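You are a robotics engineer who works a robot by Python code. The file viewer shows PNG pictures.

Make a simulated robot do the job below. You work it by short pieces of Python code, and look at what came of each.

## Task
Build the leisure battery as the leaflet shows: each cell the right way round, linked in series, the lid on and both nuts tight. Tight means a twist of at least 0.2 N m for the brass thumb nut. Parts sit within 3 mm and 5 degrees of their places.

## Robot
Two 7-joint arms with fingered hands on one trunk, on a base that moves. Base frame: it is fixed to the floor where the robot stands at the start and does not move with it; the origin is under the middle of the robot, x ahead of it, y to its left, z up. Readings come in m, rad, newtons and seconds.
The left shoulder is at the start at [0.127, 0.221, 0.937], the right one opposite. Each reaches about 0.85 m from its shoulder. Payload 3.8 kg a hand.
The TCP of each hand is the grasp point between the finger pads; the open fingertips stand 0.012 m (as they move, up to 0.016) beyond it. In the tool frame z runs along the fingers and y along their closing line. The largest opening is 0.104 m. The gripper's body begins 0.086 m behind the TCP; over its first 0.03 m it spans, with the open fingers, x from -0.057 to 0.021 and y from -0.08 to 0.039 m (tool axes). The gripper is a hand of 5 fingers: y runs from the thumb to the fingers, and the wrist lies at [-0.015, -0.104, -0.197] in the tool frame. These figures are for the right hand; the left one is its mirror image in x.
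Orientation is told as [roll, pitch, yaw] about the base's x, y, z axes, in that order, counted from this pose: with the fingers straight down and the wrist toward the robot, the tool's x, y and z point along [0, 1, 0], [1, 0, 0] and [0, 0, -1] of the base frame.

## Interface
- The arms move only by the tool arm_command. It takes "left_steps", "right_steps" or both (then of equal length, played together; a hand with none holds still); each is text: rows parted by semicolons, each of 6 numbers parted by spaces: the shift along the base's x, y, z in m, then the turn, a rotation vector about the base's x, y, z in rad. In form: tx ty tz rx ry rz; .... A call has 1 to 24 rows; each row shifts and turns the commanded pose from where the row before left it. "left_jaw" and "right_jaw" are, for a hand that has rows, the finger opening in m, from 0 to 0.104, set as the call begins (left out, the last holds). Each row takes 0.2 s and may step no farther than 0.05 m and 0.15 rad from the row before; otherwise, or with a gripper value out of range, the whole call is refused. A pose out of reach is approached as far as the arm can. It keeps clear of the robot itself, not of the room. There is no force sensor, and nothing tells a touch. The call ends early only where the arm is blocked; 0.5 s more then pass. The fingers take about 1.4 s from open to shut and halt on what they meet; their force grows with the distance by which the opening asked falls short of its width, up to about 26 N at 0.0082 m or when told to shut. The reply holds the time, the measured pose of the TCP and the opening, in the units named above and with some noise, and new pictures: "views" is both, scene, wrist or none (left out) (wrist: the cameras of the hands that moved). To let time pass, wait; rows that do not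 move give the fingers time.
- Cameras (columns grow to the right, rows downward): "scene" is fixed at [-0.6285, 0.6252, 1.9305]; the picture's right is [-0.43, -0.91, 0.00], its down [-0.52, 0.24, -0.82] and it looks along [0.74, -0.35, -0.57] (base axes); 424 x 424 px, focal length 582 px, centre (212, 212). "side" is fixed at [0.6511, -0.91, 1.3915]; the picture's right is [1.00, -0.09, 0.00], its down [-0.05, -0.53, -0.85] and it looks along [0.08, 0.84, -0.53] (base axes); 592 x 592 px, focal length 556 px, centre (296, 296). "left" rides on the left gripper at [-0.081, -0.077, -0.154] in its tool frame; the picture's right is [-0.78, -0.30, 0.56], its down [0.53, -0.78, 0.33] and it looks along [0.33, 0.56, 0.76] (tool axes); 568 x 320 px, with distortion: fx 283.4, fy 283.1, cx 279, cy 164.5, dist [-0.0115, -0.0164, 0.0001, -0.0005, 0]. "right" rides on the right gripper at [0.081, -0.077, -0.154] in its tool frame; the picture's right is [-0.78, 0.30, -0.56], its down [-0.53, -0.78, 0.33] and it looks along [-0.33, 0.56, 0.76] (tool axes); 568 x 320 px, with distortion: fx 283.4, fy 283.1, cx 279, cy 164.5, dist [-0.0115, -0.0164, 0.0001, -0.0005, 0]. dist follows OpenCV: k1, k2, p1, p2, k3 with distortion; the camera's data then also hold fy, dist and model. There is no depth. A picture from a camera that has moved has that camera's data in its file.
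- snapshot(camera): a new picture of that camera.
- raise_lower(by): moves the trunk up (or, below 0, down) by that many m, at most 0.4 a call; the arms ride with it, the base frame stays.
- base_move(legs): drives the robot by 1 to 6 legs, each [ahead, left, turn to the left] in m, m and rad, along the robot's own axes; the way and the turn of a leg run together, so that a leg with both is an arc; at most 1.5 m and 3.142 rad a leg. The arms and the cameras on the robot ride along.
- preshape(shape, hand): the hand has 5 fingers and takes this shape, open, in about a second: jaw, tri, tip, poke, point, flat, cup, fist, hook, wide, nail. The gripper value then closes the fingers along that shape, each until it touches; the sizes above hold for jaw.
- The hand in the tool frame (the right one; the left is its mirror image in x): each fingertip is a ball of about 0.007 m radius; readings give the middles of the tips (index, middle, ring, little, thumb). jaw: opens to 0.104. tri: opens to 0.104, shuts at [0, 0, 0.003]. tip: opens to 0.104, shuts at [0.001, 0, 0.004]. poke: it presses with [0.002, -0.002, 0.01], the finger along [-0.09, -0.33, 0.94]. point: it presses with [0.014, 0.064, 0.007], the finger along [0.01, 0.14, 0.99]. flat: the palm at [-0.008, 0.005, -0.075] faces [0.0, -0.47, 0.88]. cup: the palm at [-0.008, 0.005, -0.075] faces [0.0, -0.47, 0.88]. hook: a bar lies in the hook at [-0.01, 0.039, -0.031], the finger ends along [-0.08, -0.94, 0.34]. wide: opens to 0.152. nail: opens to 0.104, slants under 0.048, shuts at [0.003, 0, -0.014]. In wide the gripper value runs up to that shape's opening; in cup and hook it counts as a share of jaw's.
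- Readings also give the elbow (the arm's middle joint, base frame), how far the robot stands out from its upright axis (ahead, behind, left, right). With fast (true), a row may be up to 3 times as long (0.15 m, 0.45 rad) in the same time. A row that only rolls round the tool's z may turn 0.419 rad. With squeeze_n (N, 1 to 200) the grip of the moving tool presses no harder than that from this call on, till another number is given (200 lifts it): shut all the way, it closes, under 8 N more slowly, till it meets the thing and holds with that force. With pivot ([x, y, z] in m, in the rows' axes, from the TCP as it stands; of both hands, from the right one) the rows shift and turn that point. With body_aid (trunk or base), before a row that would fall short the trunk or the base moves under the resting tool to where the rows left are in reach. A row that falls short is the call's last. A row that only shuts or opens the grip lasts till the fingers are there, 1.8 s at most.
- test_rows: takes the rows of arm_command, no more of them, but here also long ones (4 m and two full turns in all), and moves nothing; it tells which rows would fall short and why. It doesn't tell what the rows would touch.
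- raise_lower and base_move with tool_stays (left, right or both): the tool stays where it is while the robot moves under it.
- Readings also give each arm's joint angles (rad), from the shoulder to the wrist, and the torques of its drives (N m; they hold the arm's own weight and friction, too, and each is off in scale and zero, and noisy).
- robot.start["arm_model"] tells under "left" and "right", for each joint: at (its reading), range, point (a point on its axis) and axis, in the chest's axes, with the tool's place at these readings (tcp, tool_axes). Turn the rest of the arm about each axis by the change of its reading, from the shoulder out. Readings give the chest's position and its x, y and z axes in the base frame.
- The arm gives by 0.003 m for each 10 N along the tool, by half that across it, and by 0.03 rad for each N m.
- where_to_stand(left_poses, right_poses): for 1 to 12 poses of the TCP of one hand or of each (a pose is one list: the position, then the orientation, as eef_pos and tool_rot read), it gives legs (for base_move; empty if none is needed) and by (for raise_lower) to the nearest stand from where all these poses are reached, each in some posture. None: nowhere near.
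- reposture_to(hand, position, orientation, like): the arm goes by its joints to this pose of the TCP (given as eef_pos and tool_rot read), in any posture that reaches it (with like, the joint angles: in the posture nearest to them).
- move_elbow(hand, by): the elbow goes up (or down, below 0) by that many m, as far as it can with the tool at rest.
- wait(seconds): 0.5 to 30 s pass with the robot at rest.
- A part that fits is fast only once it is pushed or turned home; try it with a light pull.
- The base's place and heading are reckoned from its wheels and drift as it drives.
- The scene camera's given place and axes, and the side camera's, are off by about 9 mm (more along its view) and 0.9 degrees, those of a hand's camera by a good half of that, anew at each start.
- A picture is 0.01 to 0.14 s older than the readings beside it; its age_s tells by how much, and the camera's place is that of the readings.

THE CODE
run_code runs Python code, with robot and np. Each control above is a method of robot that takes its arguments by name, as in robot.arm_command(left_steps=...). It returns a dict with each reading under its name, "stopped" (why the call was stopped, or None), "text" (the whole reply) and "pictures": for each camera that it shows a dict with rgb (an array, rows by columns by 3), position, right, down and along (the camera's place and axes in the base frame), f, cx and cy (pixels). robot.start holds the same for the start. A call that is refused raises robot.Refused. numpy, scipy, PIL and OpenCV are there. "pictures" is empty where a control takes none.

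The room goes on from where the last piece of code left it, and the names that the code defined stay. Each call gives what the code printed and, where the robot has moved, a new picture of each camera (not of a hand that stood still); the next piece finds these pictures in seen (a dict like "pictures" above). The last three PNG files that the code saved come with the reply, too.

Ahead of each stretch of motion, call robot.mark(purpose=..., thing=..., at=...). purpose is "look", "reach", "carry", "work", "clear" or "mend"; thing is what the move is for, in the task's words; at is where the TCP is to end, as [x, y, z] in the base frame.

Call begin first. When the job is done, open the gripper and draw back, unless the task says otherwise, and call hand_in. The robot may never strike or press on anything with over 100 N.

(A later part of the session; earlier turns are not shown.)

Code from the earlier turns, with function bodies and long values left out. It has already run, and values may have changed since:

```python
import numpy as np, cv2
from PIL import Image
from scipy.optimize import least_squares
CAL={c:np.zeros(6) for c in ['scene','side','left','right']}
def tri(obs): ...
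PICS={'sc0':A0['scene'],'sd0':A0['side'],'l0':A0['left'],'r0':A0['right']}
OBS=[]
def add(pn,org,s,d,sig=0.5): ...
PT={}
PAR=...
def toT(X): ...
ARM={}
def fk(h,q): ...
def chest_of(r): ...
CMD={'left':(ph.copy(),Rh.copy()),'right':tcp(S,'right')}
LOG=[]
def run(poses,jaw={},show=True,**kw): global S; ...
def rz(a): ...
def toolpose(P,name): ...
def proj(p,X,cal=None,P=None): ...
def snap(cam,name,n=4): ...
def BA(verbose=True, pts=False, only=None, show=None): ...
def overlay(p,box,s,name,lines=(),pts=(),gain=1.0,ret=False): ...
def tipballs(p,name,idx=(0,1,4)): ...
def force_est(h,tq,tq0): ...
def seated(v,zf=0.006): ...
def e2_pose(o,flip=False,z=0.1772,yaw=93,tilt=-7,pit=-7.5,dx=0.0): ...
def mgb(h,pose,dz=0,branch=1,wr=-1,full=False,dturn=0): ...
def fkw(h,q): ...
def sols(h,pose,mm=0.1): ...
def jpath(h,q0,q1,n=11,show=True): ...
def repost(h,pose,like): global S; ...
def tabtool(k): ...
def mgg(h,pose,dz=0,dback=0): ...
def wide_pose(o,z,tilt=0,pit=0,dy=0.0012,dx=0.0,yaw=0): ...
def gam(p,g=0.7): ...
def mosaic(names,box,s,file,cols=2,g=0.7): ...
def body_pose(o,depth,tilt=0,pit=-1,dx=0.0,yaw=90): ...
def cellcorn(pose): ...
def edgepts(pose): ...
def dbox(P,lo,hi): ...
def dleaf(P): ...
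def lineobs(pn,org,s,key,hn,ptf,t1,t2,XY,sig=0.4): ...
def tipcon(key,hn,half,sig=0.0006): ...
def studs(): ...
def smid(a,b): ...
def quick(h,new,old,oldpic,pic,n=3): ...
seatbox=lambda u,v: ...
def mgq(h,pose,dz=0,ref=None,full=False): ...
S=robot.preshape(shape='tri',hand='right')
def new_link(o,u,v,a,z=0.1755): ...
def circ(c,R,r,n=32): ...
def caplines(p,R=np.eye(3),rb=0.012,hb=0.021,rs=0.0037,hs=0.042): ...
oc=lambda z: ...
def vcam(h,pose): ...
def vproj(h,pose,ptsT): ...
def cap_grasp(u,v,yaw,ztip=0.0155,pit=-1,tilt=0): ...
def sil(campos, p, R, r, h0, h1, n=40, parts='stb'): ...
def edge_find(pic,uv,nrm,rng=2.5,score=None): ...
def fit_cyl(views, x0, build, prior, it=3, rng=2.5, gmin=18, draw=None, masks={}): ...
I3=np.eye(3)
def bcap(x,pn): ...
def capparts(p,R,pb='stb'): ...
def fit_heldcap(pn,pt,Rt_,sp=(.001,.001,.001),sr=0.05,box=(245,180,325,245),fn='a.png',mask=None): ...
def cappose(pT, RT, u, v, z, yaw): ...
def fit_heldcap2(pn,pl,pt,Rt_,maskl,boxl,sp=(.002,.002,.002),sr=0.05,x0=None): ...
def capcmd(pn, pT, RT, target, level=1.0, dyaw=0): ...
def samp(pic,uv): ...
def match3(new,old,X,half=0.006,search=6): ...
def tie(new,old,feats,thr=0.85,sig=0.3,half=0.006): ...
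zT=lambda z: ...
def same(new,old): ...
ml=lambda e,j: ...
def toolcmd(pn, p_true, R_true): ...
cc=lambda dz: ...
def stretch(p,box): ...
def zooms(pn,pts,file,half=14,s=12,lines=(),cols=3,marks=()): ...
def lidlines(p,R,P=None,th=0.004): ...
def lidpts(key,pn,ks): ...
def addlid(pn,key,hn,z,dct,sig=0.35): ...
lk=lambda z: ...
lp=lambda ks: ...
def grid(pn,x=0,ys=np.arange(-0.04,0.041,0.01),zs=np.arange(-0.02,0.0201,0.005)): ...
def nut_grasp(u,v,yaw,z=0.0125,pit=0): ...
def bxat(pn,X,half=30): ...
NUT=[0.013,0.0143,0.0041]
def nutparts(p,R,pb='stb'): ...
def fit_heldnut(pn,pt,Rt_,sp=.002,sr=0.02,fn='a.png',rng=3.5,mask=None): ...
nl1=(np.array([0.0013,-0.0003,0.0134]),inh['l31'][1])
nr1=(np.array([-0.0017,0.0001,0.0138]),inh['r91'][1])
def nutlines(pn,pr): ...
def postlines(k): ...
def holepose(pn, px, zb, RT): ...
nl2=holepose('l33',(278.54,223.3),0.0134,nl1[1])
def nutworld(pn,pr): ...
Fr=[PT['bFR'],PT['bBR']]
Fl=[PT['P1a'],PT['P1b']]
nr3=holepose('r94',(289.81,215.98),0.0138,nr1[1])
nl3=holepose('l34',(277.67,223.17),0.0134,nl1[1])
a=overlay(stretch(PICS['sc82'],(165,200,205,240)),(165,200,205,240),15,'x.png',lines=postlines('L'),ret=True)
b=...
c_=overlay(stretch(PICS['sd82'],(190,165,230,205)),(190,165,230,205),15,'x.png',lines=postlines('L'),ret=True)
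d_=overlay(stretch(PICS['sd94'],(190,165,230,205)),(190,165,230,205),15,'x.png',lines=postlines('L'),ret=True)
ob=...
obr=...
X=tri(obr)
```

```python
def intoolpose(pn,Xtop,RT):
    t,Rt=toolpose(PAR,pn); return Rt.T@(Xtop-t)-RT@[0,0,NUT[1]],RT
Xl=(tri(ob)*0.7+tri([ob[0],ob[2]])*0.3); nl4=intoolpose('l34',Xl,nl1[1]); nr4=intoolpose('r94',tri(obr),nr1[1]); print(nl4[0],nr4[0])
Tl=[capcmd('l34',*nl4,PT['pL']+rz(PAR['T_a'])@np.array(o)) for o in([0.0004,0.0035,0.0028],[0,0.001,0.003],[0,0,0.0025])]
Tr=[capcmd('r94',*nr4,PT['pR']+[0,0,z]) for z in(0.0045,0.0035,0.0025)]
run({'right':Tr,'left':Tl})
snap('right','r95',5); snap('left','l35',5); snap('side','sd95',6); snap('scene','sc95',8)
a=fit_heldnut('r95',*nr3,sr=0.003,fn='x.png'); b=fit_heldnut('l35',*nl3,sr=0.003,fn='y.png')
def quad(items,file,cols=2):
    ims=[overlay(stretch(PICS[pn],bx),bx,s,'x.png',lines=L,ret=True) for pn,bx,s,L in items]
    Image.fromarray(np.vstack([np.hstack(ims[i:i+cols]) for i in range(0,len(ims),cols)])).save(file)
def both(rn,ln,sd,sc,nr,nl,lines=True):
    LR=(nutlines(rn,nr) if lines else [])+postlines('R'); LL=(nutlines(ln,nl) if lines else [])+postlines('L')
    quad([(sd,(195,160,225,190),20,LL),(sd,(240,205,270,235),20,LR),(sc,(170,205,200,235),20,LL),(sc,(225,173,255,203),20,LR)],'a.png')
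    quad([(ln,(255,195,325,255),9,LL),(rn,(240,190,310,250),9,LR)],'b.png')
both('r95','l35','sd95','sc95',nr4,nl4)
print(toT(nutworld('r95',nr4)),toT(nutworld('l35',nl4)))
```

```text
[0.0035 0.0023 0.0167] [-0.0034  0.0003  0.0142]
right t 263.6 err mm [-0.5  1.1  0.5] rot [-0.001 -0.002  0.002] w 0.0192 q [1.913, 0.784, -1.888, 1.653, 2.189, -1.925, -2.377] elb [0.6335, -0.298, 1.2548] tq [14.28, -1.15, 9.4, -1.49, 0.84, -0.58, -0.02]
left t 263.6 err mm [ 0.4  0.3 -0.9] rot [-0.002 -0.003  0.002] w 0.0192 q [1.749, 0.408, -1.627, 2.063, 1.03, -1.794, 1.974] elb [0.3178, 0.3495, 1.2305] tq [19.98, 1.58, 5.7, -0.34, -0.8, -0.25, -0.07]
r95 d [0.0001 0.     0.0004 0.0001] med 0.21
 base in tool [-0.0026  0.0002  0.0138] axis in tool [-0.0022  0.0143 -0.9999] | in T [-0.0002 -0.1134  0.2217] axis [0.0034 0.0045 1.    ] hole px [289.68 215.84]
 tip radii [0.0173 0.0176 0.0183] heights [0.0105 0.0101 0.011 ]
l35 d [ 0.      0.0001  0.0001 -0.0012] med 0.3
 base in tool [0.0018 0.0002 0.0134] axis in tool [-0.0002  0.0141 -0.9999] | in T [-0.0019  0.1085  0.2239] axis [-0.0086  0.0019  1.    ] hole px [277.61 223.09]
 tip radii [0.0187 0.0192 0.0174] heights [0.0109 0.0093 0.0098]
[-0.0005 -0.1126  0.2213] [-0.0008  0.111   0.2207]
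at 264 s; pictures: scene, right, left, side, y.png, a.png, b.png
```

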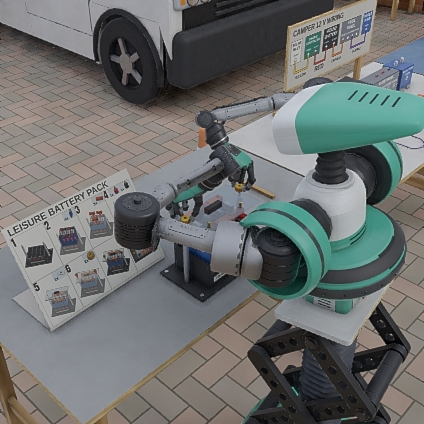

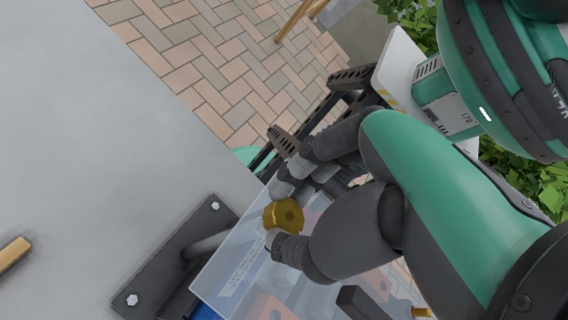

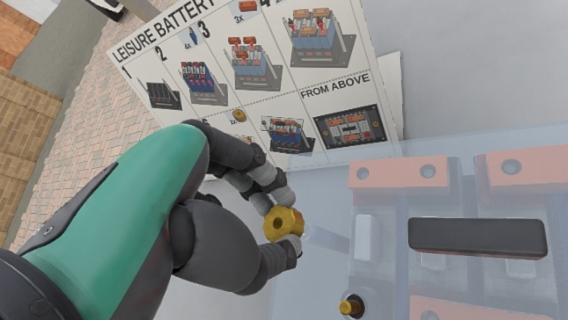

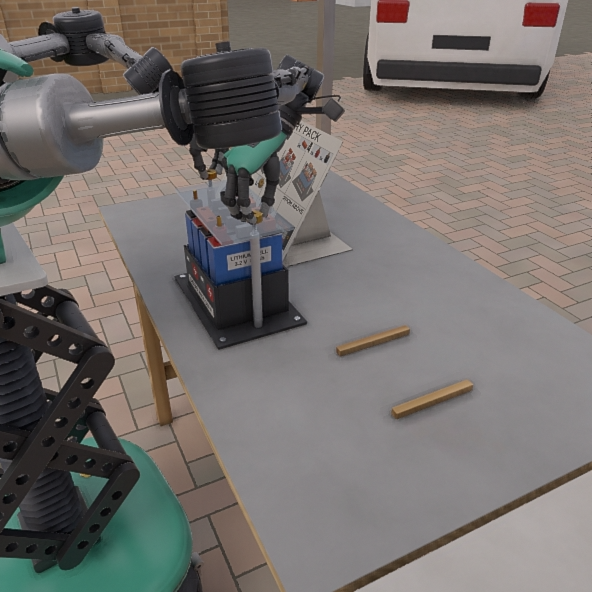

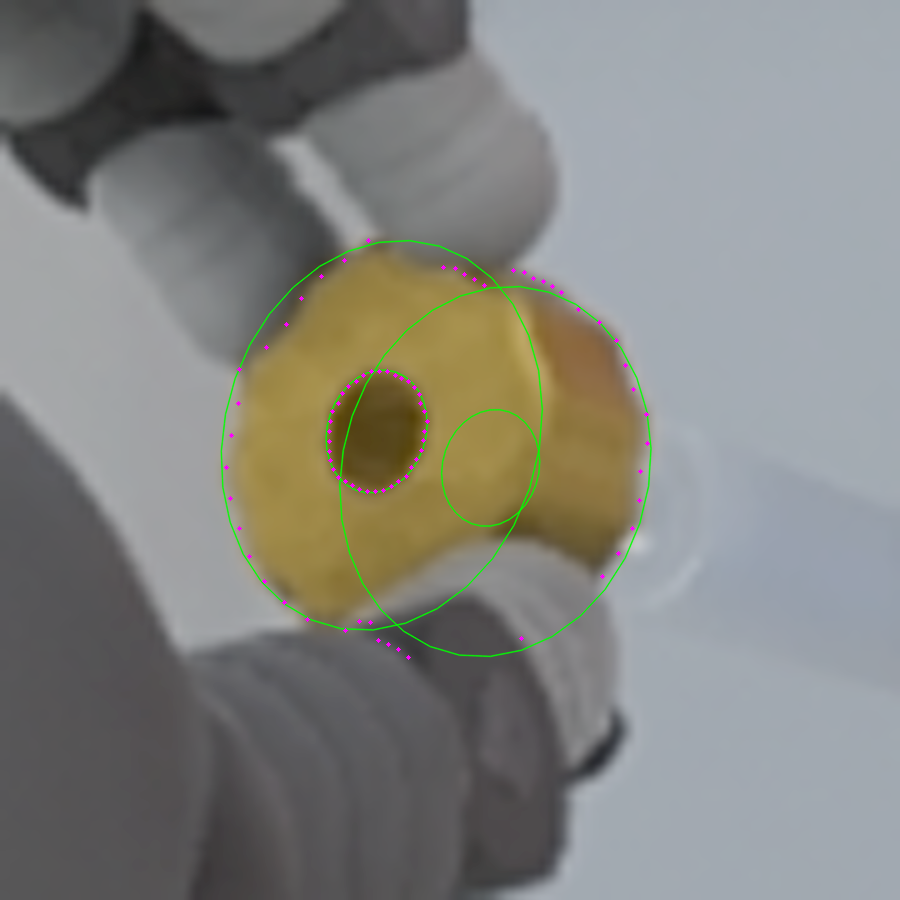

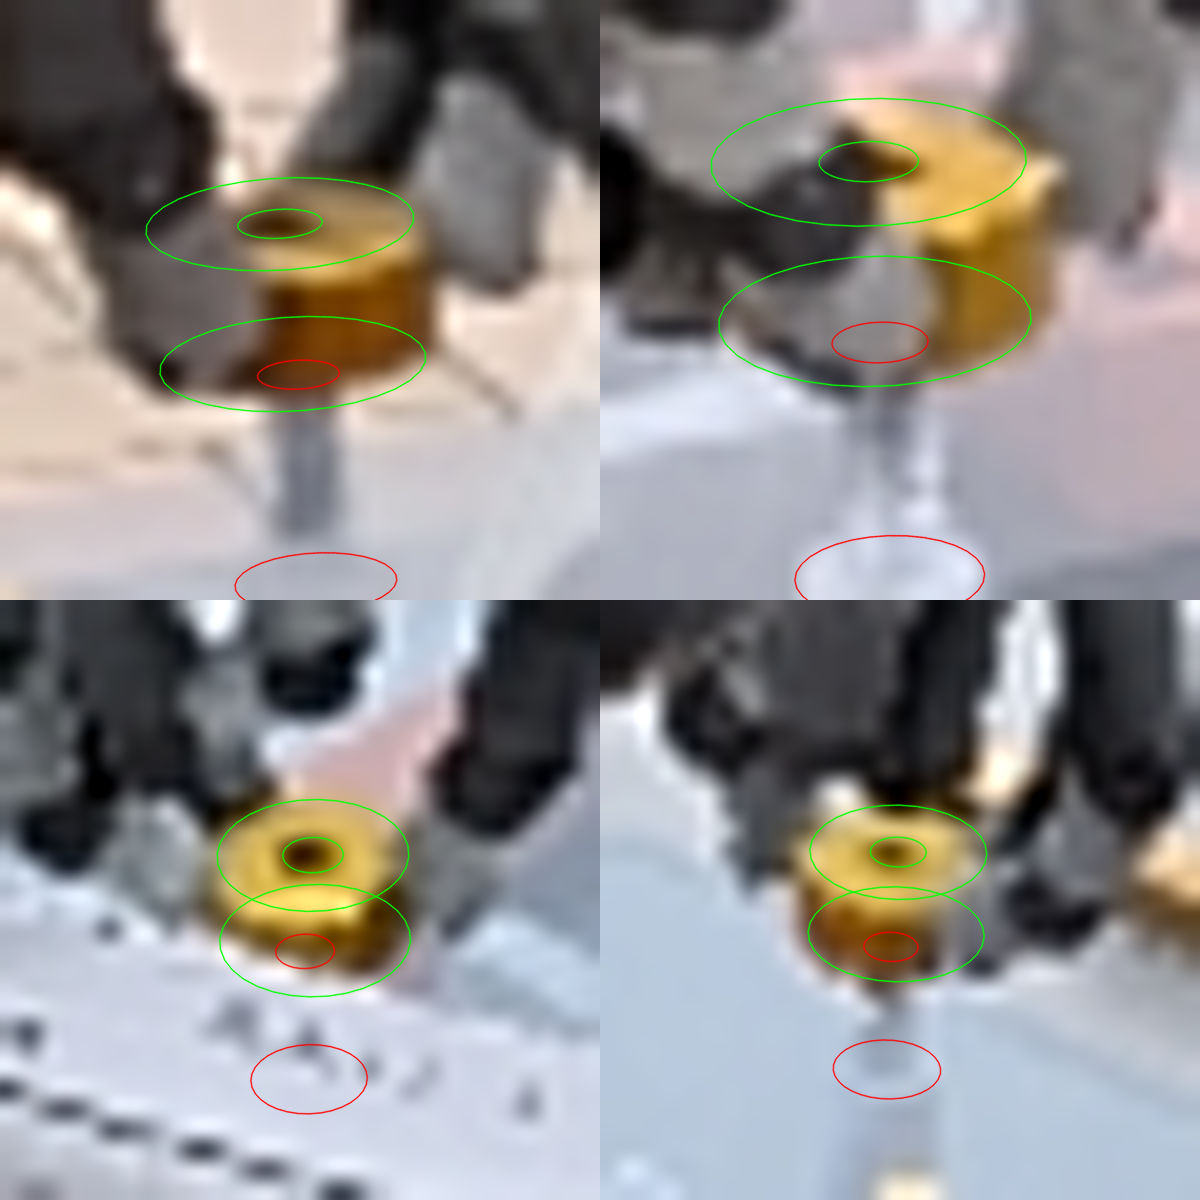

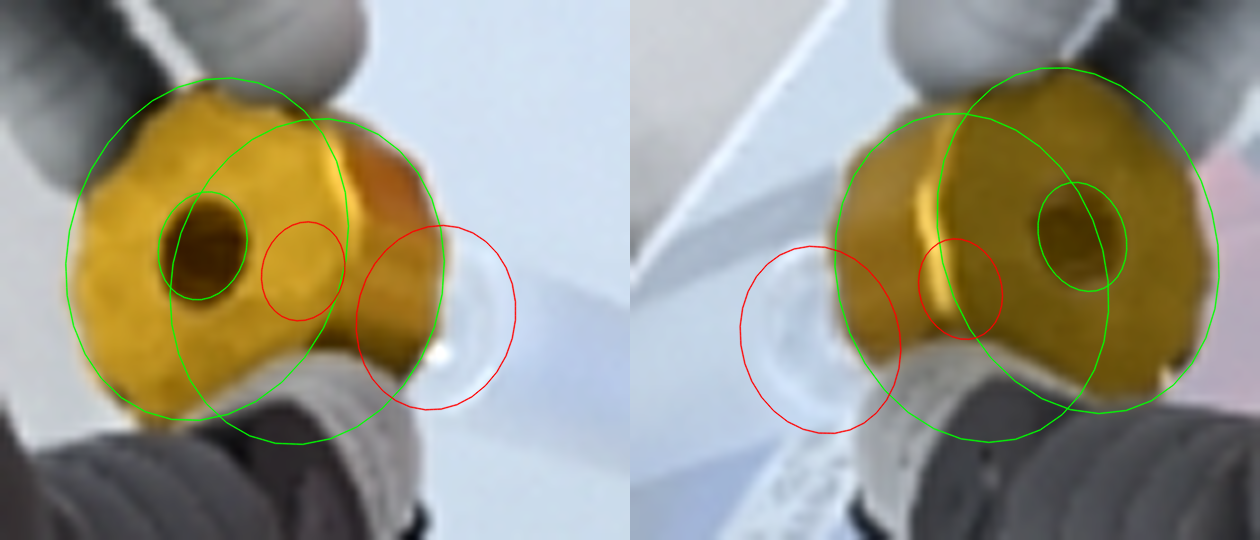

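```python
tqr=np.array(S['right_joint torques']); tql=np.array(S['left_joint torques'])
c0={k:CMD[k] for k in('left','right')}
offs={'right':rz(PAR['T_a'])@np.array([-0.0003,-0.0002,0]),'left':rz(PAR['T_a'])@np.array([0.0,0.0002,0])}
dz=[0.0012,0.0024,0.0036,0.0048,0.006]
robot.mark(purpose='carry',thing='brass thumb nuts: set on the studs',at=list(map(float,c0['right'][0]-[0,0,0.006])))
run({k:[(c0[k][0]+offs[k]-[0,0,z],c0[k][1]) for z in dz] for k in c0})
print(force_est('right',S['right_joint torques'],tqr),force_est('left',S['left_joint torques'],tql))
snap('right','r96',5); snap('left','l36',5); snap('side','sd96',6); snap('scene','sc96',8)
print(S['right_fingertips'],S['left_fingertips'])
both('r96','l36','sd96','sc96',nr4,nl4)
print(toT(nutworld('r96',nr4)),toT(nutworld('l36',nl4)))
```

```text
left t 265.1 err mm [-0.1  0.5  0.4] rot [-0.    -0.004  0.002] w 0.0194 q [1.74, 0.41, -1.635, 2.068, 1.016, -1.789, 1.979] elb [0.3195, 0.3499, 1.2288] tq [18.93, -0.29, 5.21, 0.47, -0.22, -0.03, -0.11]
right t 265.1 err mm [-0.2  2.   1. ] rot [-0.002 -0.001  0.004] w 0.0192 q [1.902, 0.782, -1.89, 1.649, 2.18, -1.92, -2.382] elb [0.6306, -0.2964, 1.2536] tq [14.34, -0.81, 9.28, -2.33, -0.07, -0.4, -0.02]
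(np.float64(-0.2392215354521967), array([ 3.4367,  0.4966, -1.4469])) (np.float64(-2.443744808501212), array([-0.7108, -3.3415, -1.9338]))
[[0.0093, 0.0129, 0.0035], [-0.01, 0.0163, 0.0039], [-0.0254, -0.0029, -0.0659], [-0.0378, -0.0057, -0.07], [-0.0001, -0.0182, 0.003]] [[-0.0095, 0.0152, 0.0027], [0.0101, 0.0176, 0.0043], [0.0252, -0.0041, -0.0653], [0.0376, -0.0063, -0.0702], [0.0004, -0.017, 0.0034]]
[ 0.     -0.1127  0.2166] [-0.0014  0.1117  0.2162]
at 265 s; pictures: scene, right, left, side, a.png, b.png
```

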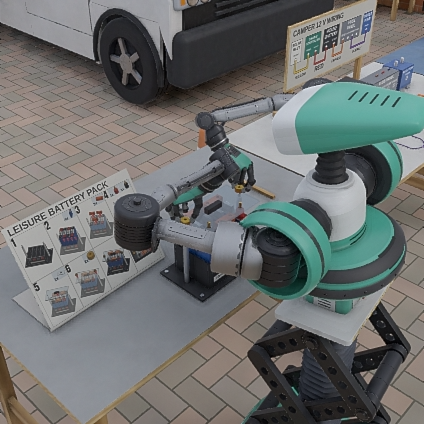

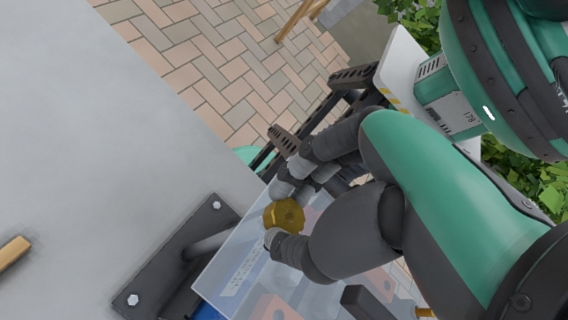

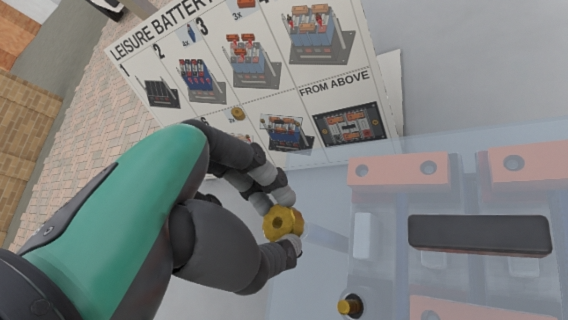

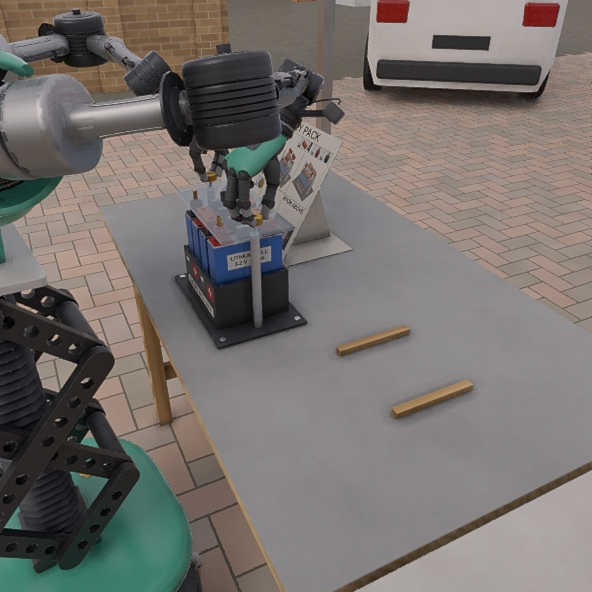

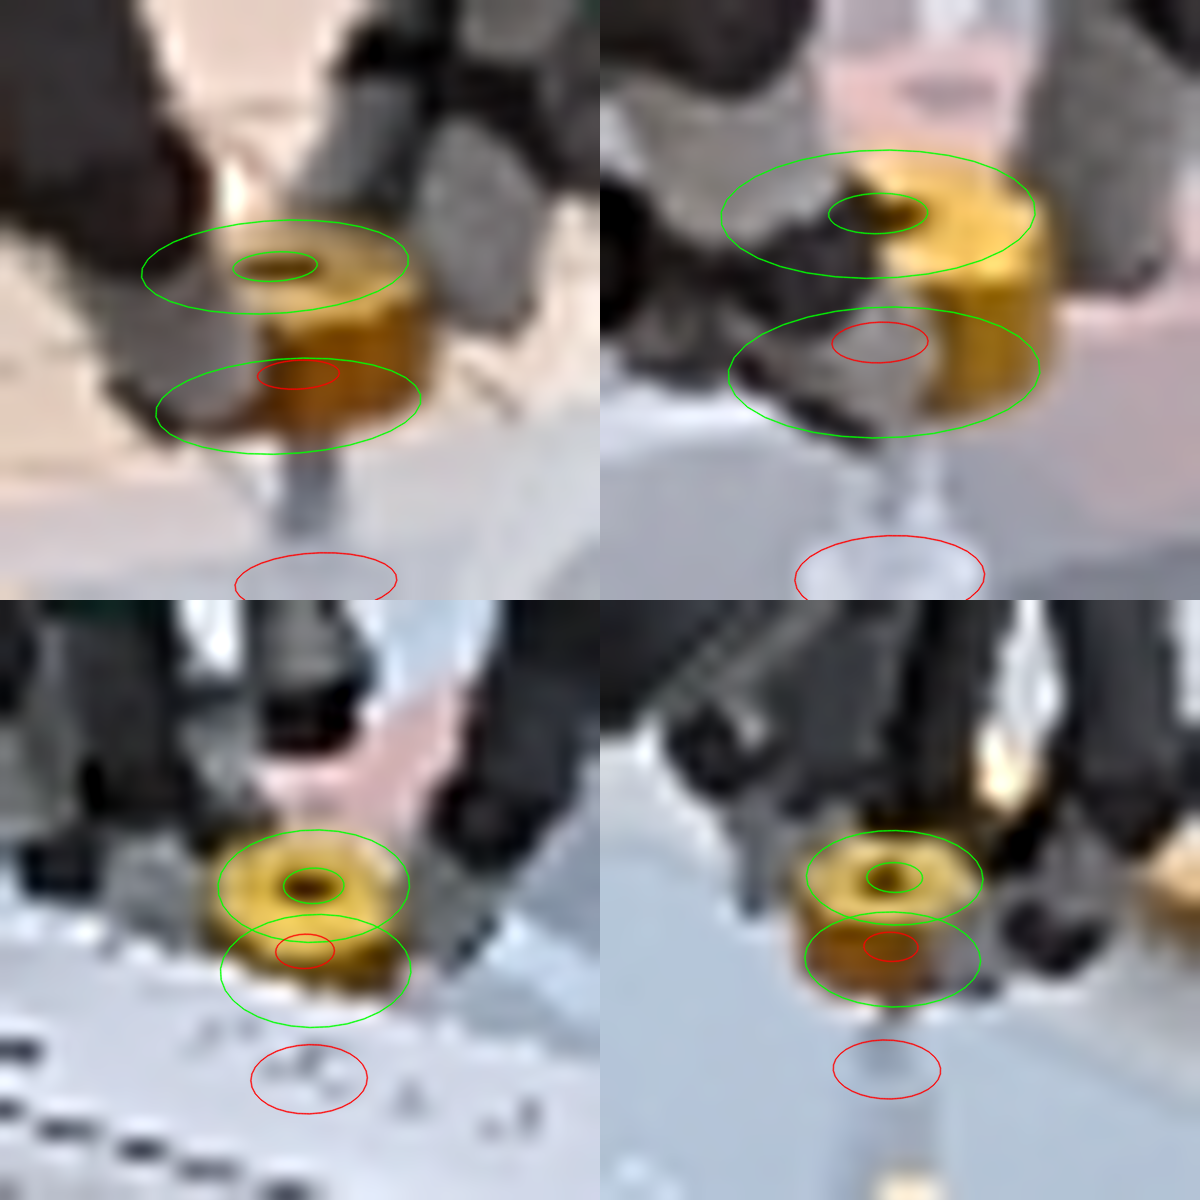

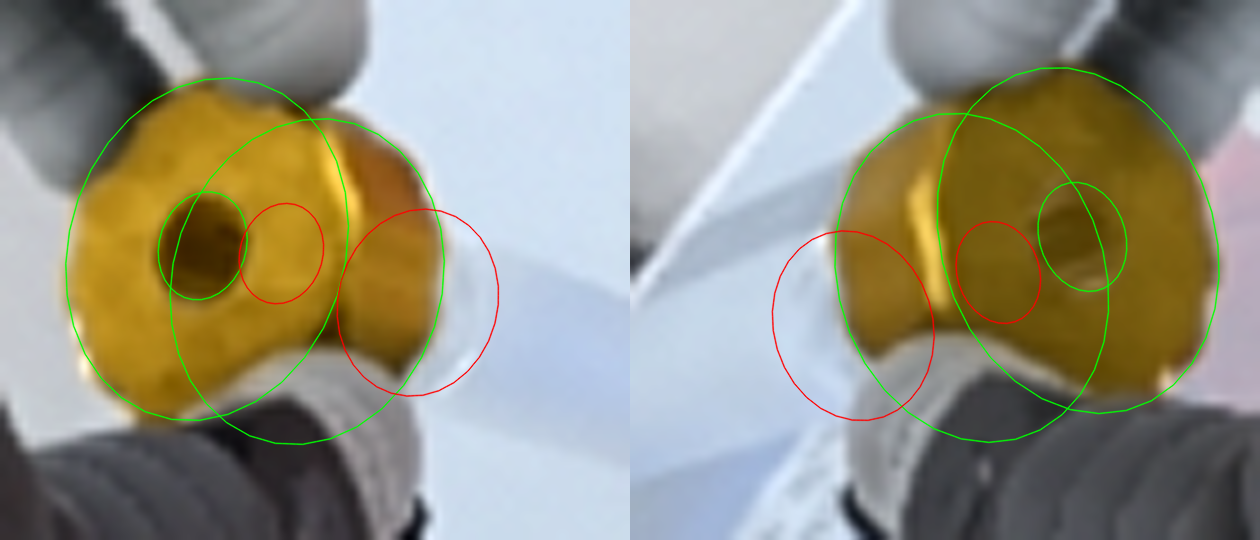

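```python
dz=[0.0073,0.0086,0.0099,0.011]
run({k:[(c0[k][0]+offs[k]-[0,0,z],c0[k][1]) for z in dz] for k in c0})
print(force_est('right',S['right_joint torques'],tqr),force_est('left',S['left_joint torques'],tql))
snap('right','r97',5); snap('left','l37',5); snap('side','sd97',6); snap('scene','sc97',8)
print(S['right_fingertips'],S['left_fingertips'])
both('r97','l37','sd97','sc97',nr4,nl4)
print(toT(nutworld('r97',nr4)),toT(nutworld('l37',nl4)))
```

```text
left t 266.3 err mm [ 0.7  0.6 -1.2] rot [-0.002 -0.003  0.002] w 0.0184 q [1.731, 0.412, -1.642, 2.066, 1.007, -1.782, 1.981] elb [0.3166, 0.3546, 1.2229] tq [19.84, 1.28, 5.56, -0.24, -0.78, -0.25, -0.08]
right t 266.3 err mm [0.2 1.9 1.2] rot [-0.001 -0.002  0.002] w 0.0189 q [1.894, 0.784, -1.892, 1.653, 2.173, -1.909, -2.382] elb [0.6337, -0.2991, 1.2506] tq [14.73, -1.03, 9.5, -1.61, 0.51, -0.65, -0.01]
(np.float64(0.8618379710571911), array([ 0.8945, -0.1439,  0.6491])) (np.float64(-0.39266814363456887), array([-0.0011, -0.4469, -0.3706]))
[[0.0093, 0.0129, 0.0035], [-0.01, 0.0163, 0.0039], [-0.0254, -0.0029, -0.0659], [-0.0378, -0.0057, -0.07], [-0.0001, -0.0182, 0.003]] [[-0.0089, 0.0155, 0.004], [0.0101, 0.0176, 0.0043], [0.0252, -0.0041, -0.0653], [0.0376, -0.0063, -0.0702], [0.0004, -0.017, 0.0034]]
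[-0.0004 -0.1129  0.2119] [-0.0005  0.1123  0.2102]
at 266 s; pictures: scene, right, left, side, a.png, b.png
```

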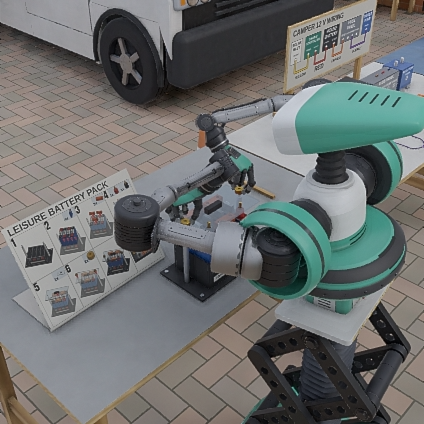

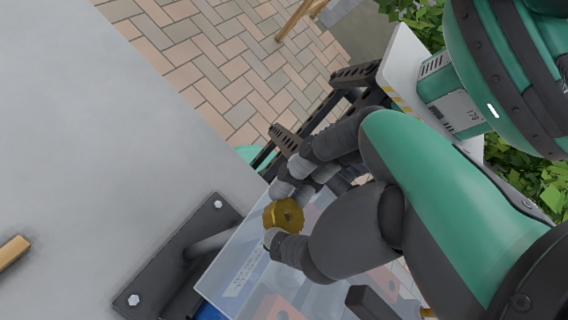

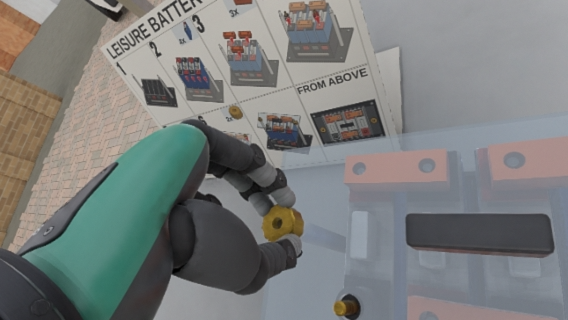

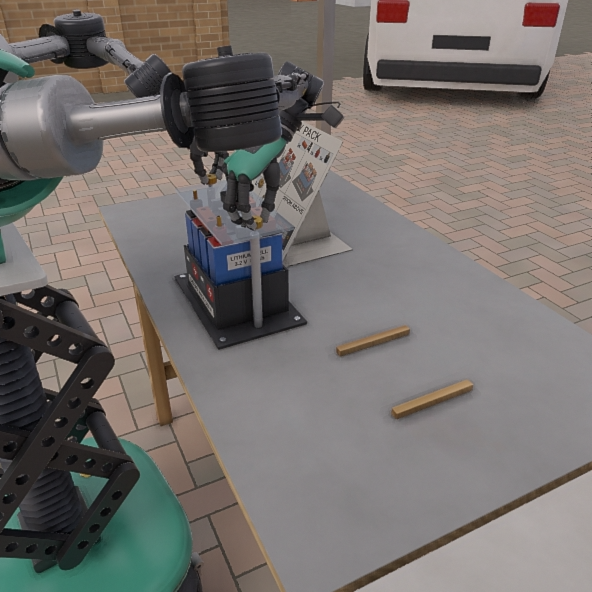

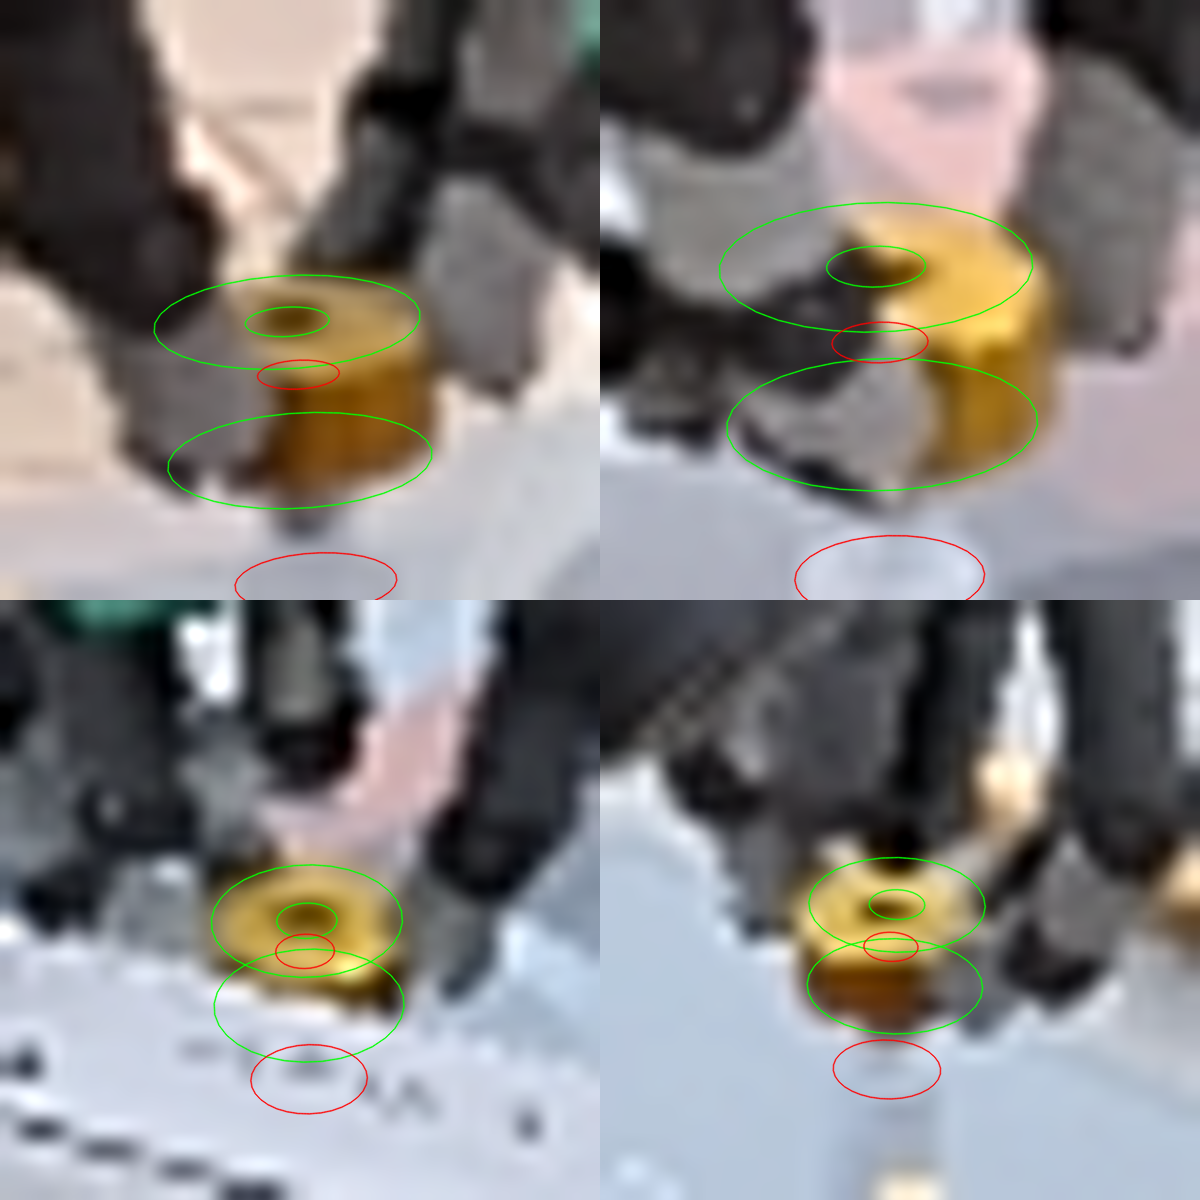

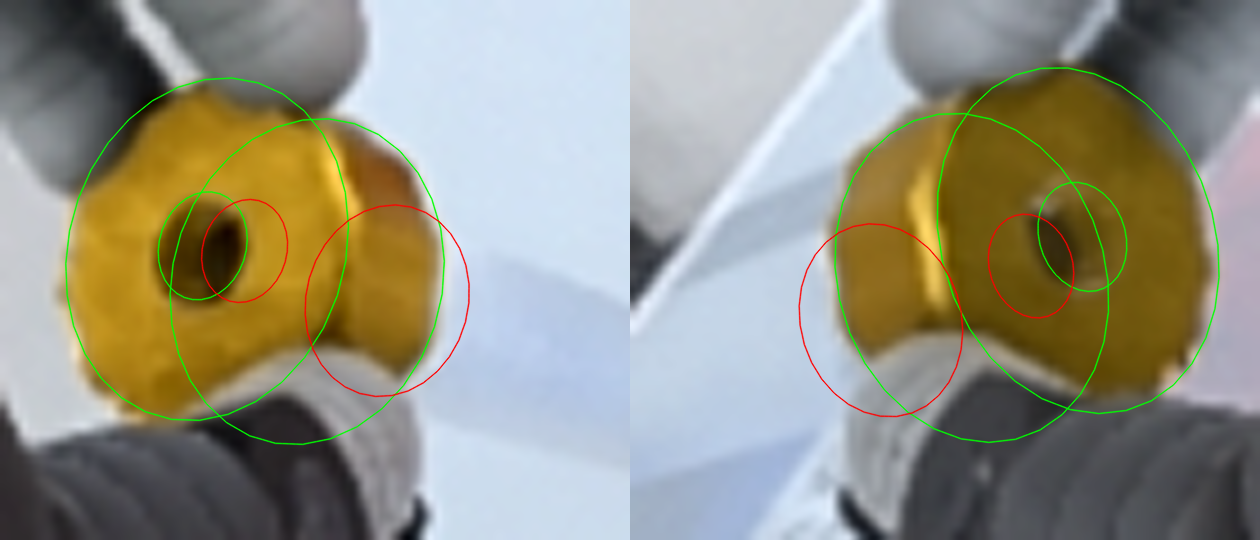

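```python
dzs={'right':[0.013,0.015,0.017,0.0185],'left':[0.0125,0.014,0.0155,0.017]}
run({k:[(c0[k][0]+offs[k]-[0,0,z],c0[k][1]) for z in dzs[k]] for k in c0})
print(force_est('right',S['right_joint torques'],tqr),force_est('left',S['left_joint torques'],tql))
snap('right','r98',5); snap('left','l38',5); snap('side','sd98',6); snap('scene','sc98',8)
print(S['right_fingertips'],S['left_fingertips'])
both('r98','l38','sd98','sc98',nr4,nl4)
print(toT(nutworld('r98',nr4)),toT(nutworld('l38',nl4)))
```

```text
left t 267.4 err mm [0.4 1.2 2.7] rot [-0.003 -0.009  0.001] w 0.0188 q [1.724, 0.41, -1.649, 2.063, 0.993, -1.777, 1.984] elb [0.3187, 0.3508, 1.2208] tq [14.99, 1.2, 3.58, 0.54, 0.19, 0.03, -0.13]
right t 267.4 err mm [-0.2  1.3  5.3] rot [ 0.    -0.002  0.005] w 0.0186 q [1.881, 0.782, -1.89, 1.649, 2.164, -1.904, -2.386] elb [0.6346, -0.2962, 1.247] tq [10.64, -0.38, 6.69, -1.27, -0.39, 0.5, -0.1]
(np.float64(-10.531104637623402), array([  1.732 ,  -0.7196, -10.7721])) (np.float64(-9.779525954264576), array([-0.9515, -1.6806, -9.223 ]))
[[0.007, 0.0129, 0.0038], [-0.0102, 0.0171, 0.0026], [-0.0254, -0.0029, -0.0659], [-0.0378, -0.0057, -0.07], [0.001, -0.0182, 0.0029]] [[-0.0089, 0.0155, 0.004], [0.0101, 0.0176, 0.0043], [0.0252, -0.0041, -0.0653], [0.0376, -0.0063, -0.0702], [0.0001, -0.016, 0.0025]]
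[-0.0011 -0.1128  0.2076] [-0.0003  0.1123  0.2074]
at 267 s; pictures: scene, right, left, side, a.png, b.png
```

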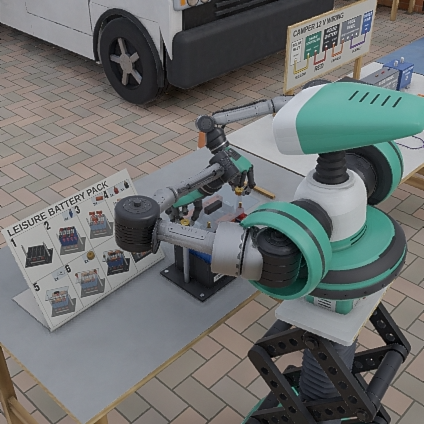

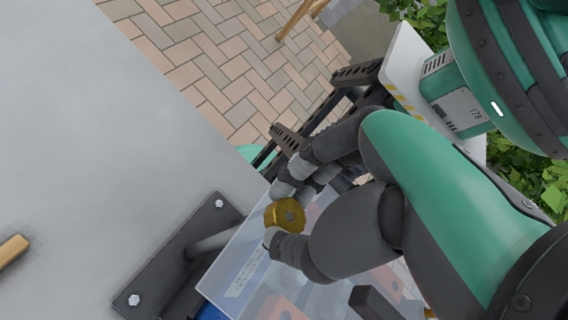

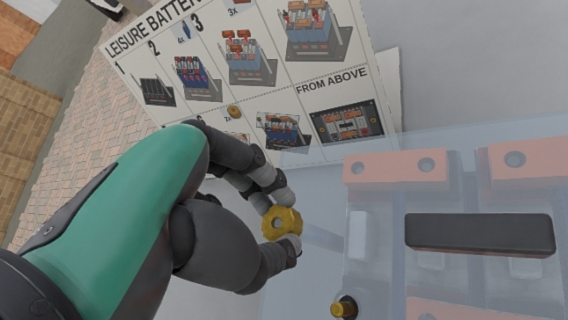

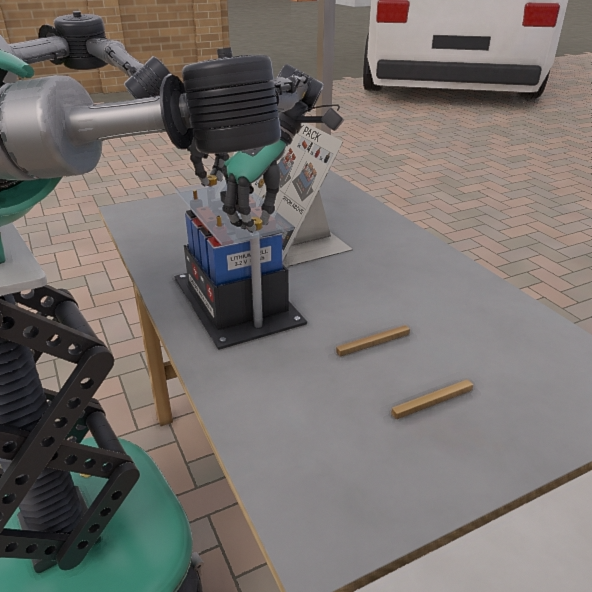

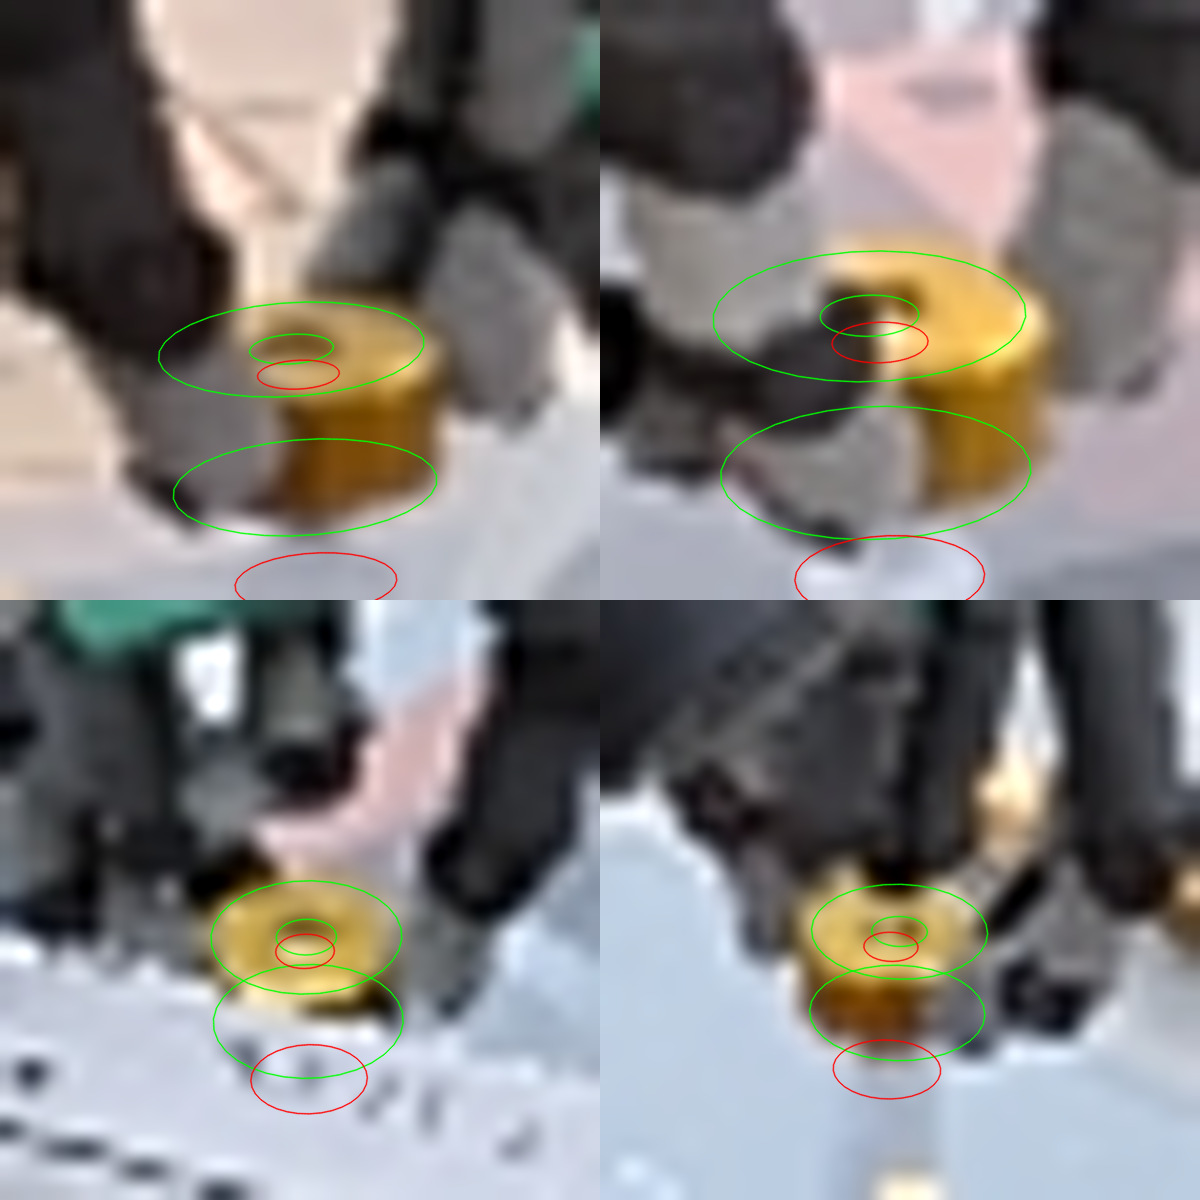

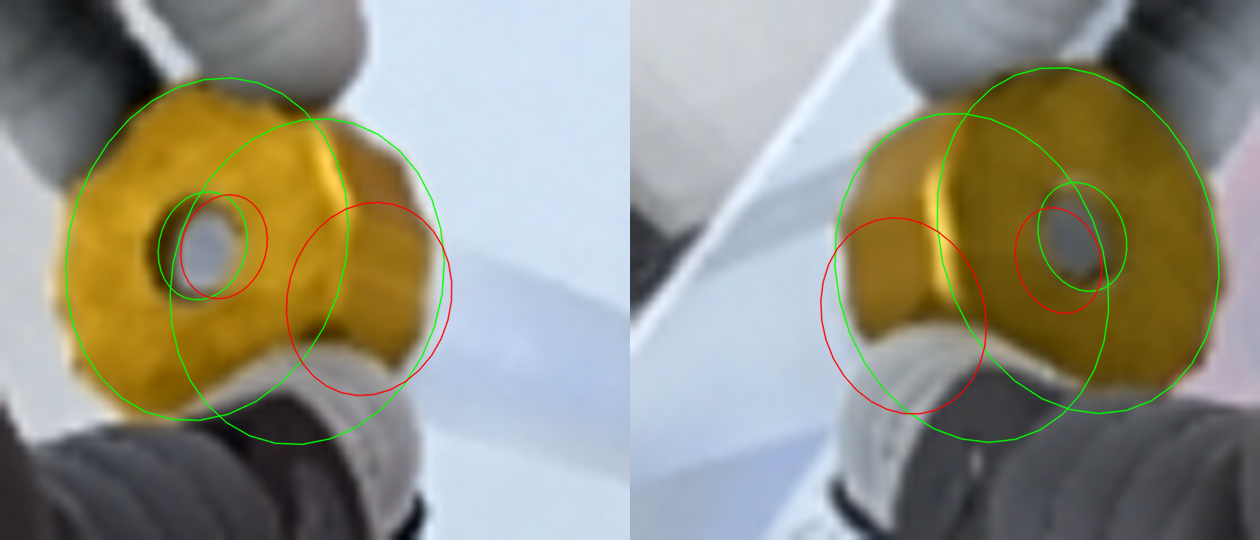

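```python
print(len(LOG))
def wristrows(r,h):
    cp,cR=chest_of(r); p,R,ps,axs=fk(h,np.array(r[h+'_joint angles'])); g=cR.T@np.array([0,0,9.81]); rows=[]
    for j in(4,5,6):
        a=axs[j]; rows.append(np.r_[a@np.cross(p-ps[j],g),[a@np.cross(R[:,i],g) for i in range(3)],1.0])
    return np.array(rows)
WM={}
for h_ in('left','right'):
    seen_=set(); A=[];Y=[]
    for r in LOG:
        if h_+'_joint torques' not in r: continue
        A.append(wristrows(r,h_)); Y.append(r[h_+'_joint torques'][4:])
    A=np.array(A);Y=np.array(Y); WM[h_]=[]
    for j in range(3):
        s=least_squares(lambda x:np.r_[A[:,j]@x-Y[:,j],x*0.01],np.zeros(5),loss='cauchy',f_scale=0.05); e=A[:,j]@s.x-Y[:,j]; WM[h_].append(s.x)
        print(h_,'j',j+5,np.round(s.x,3),'mad',np.round(np.median(np.abs(e)),3),'last',np.round(-e[-8:],2))
    p,R,ps,axs=fk(h_,np.array(S[h_+'_joint angles'])); print('axis 7 in tool',R.T@axs[6],'TCP off axis',R.T@np.cross(axs[6],p-ps[6]))
```

```text
112
left j 5 [-0.068 -0.006  0.093  0.118  0.007] mad 0.025 last [ 0.04 -0.01  0.05  0.01 -0.01  0.57  0.01  0.99]
left j 6 [ 0.038 -0.001  0.085  0.088  0.089] mad 0.027 last [ 0.03 -0.01 -0.12  0.06 -0.01  0.22 -0.    0.28]
left j 7 [-0.001  0.087 -0.002  0.002  0.44 ] mad 0.017 last [-0.01 -0.01 -0.01  0.02  0.02 -0.02  0.01 -0.04]
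axis 7 in tool [ 0.     -0.6018 -0.7987] TCP off axis [-0.0353  0.012  -0.009 ]
right j 5 [0.018 0.001 0.106 0.104 0.091] mad 0.163 last [ 0.08 -0.    0.11  0.03  0.06 -0.84 -0.27 -1.16]
right j 6 [0.04  0.007 0.078 0.178 0.082] mad 0.136 last [ 0.04  0.01 -0.04 -0.01 -0.01  0.18 -0.08  1.07]
right j 7 [-0.    -0.011 -0.002  0.001  0.053] mad 0.035 last [-0.04 -0.01  0.05  0.02 -0.   -0.    0.01 -0.08]
axis 7 in tool [0.     0.6018 0.7986] TCP off axis [ 0.0353  0.012  -0.0091]
at 267 s; pictures: none, as the robot has not moved
```

```python
def links(h,q):
    m=ARM[h]; R=I3; t=np.zeros(3); Rs=[];axs=[];ps=[]; dq=q-m['at']; s=np.sin(dq); c=np.cos(dq)
    for i in range(7):
        axs.append(R@m['ax'][i]); ps.append(R@m['pt'][i]+t); Ri=I3+s[i]*m['K'][i]+(1-c[i])*m['K2'][i]; t=t+R@(m['pt'][i]-Ri@m['pt'][i]); R=R@Ri; Rs.append(R)
    return Rs,np.array(axs),np.array(ps),R@m['tcp']+t
def gfeat(r,h):
    cp,cR=chest_of(r); Rs,axs,ps,p=links(h,np.array(r[h+'_joint angles'])); g=cR.T@np.array([0,0,9.81]); A=np.zeros((7,21))
    for j in range(7):
        for k in range(j,7): A[j,3*k:3*k+3]=np.cross(g,axs[j])@Rs[k]
    return A
GM={}
for h_ in('left','right'):
    Lg=[r for r in LOG if h_+'_joint torques' in r]; A=np.array([gfeat(r,h_) for r in Lg]); Y=np.array([r[h_+'_joint torques'] for r in Lg])
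    sg=np.array([.4,.4,.3,.3,.05,.05,.03])
    def f(x): return np.r_[(((A@x[:21])*(1+x[21:28])+x[28:35]-Y)/sg).ravel(),x[:21]/2,x[21:28]/0.05,x[28:35]/sg/1.5]
    s=least_squares(f,np.zeros(35),loss='soft_l1'); s=least_squares(f,s.x,loss='cauchy'); GM[h_]=s.x
    E=Y-((A@s.x[:21])*(1+s.x[21:28])+s.x[28:35]); print(h_,'mad',np.round(np.median(np.abs(E),0),3),'scale',np.round(s.x[21:28],2),'off',np.round(s.x[28:],2))
def wrench(r,h,tq=None):
    # force and torque that the hand puts on the thing (table axes), at the TCP
    x=GM[h]; tq=np.array(r[h+'_joint torques']) if tq is None else tq; e=(tq-x[28:35])/(1+x[21:28])-gfeat(r,h)@x[:21]
    cp,cR=chest_of(r); Rs,axs,ps,p=links(h,np.array(r[h+'_joint angles'])); W=rz(-PAR['T_a'])@cR
    J=np.c_[np.cross(axs,p-ps)@W.T,axs@W.T]; sg=np.array([.6,.6,.4,.4,.05,.05,.035]); pr=np.array([10,10,20,.1,.1,1.])
    M=np.vstack([J/sg[:,None],np.diag(1/pr)]); w=np.linalg.lstsq(M,np.r_[e/sg,np.zeros(6)],rcond=None)[0]
    return np.round(w,2),round(float(np.sqrt(np.linalg.inv(M.T@M)[5,5])),3)
for r in LOG[-7:]: print(r['time'],wrench(r,'left'),wrench(r,'right'))
```

```text
left mad [0.193 0.188 0.116 0.12  0.023 0.028 0.019] scale [ 0.48  0.03 -0.03 -0.02 -0.01  0.04 -0.  ] off [-0.07  0.92  0.02  0.2  -0.    0.01 -0.09]
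right mad [0.377 0.283 0.333 0.265 0.165 0.114 0.035] scale [ 0.02 -0.23  0.16 -0.18  0.   -0.02 -0.  ] off [-0.55 -0.29  0.3  -0.53  0.01 -0.06 -0.03]
258.2 (array([-0.75, -0.06,  1.39,  0.03, -0.  ,  0.02]), 0.065) (array([ 0.1 , -0.35,  0.21,  0.02,  0.02,  0.01]), 0.066)
261.2 (array([-1.07,  0.44,  1.49, -0.03, -0.01, -0.  ]), 0.068) (array([ 0.31,  0.04,  1.32,  0.01,  0.01, -0.07]), 0.062)
262.6 (array([-0.24, -0.31,  0.16,  0.02, -0.03,  0.02]), 0.068) (array([ 0.22, -0.05,  0.37,  0.01,  0.  , -0.02]), 0.062)
263.6 (array([-0.1 ,  0.13,  0.48, -0.01,  0.01,  0.01]), 0.069) (array([-0.05,  0.02,  0.05, -0.  ,  0.01,  0.01]), 0.063)
265.1 (array([-2.52, -1.24, -0.55,  0.02,  0.01,  0.04]), 0.069) (array([ 3.85, -1.32, -1.22, -0.01,  0.01,  0.05]), 0.063)
266.3 (array([-0.05,  0.13,  0.17, -0.  ,  0.01,  0.  ]), 0.069) (array([ 1.28, -0.72,  0.39, -0.02, -0.01,  0.05]), 0.062)
267.4 (array([-1.63, -0.43, -6.16, -0.02,  0.01,  0.05]), 0.069) (array([  2.61,  -0.63, -11.05,  -0.01,  -0.03,   0.02]), 0.062)
at 267 s; pictures: none, as the robot has not moved
```

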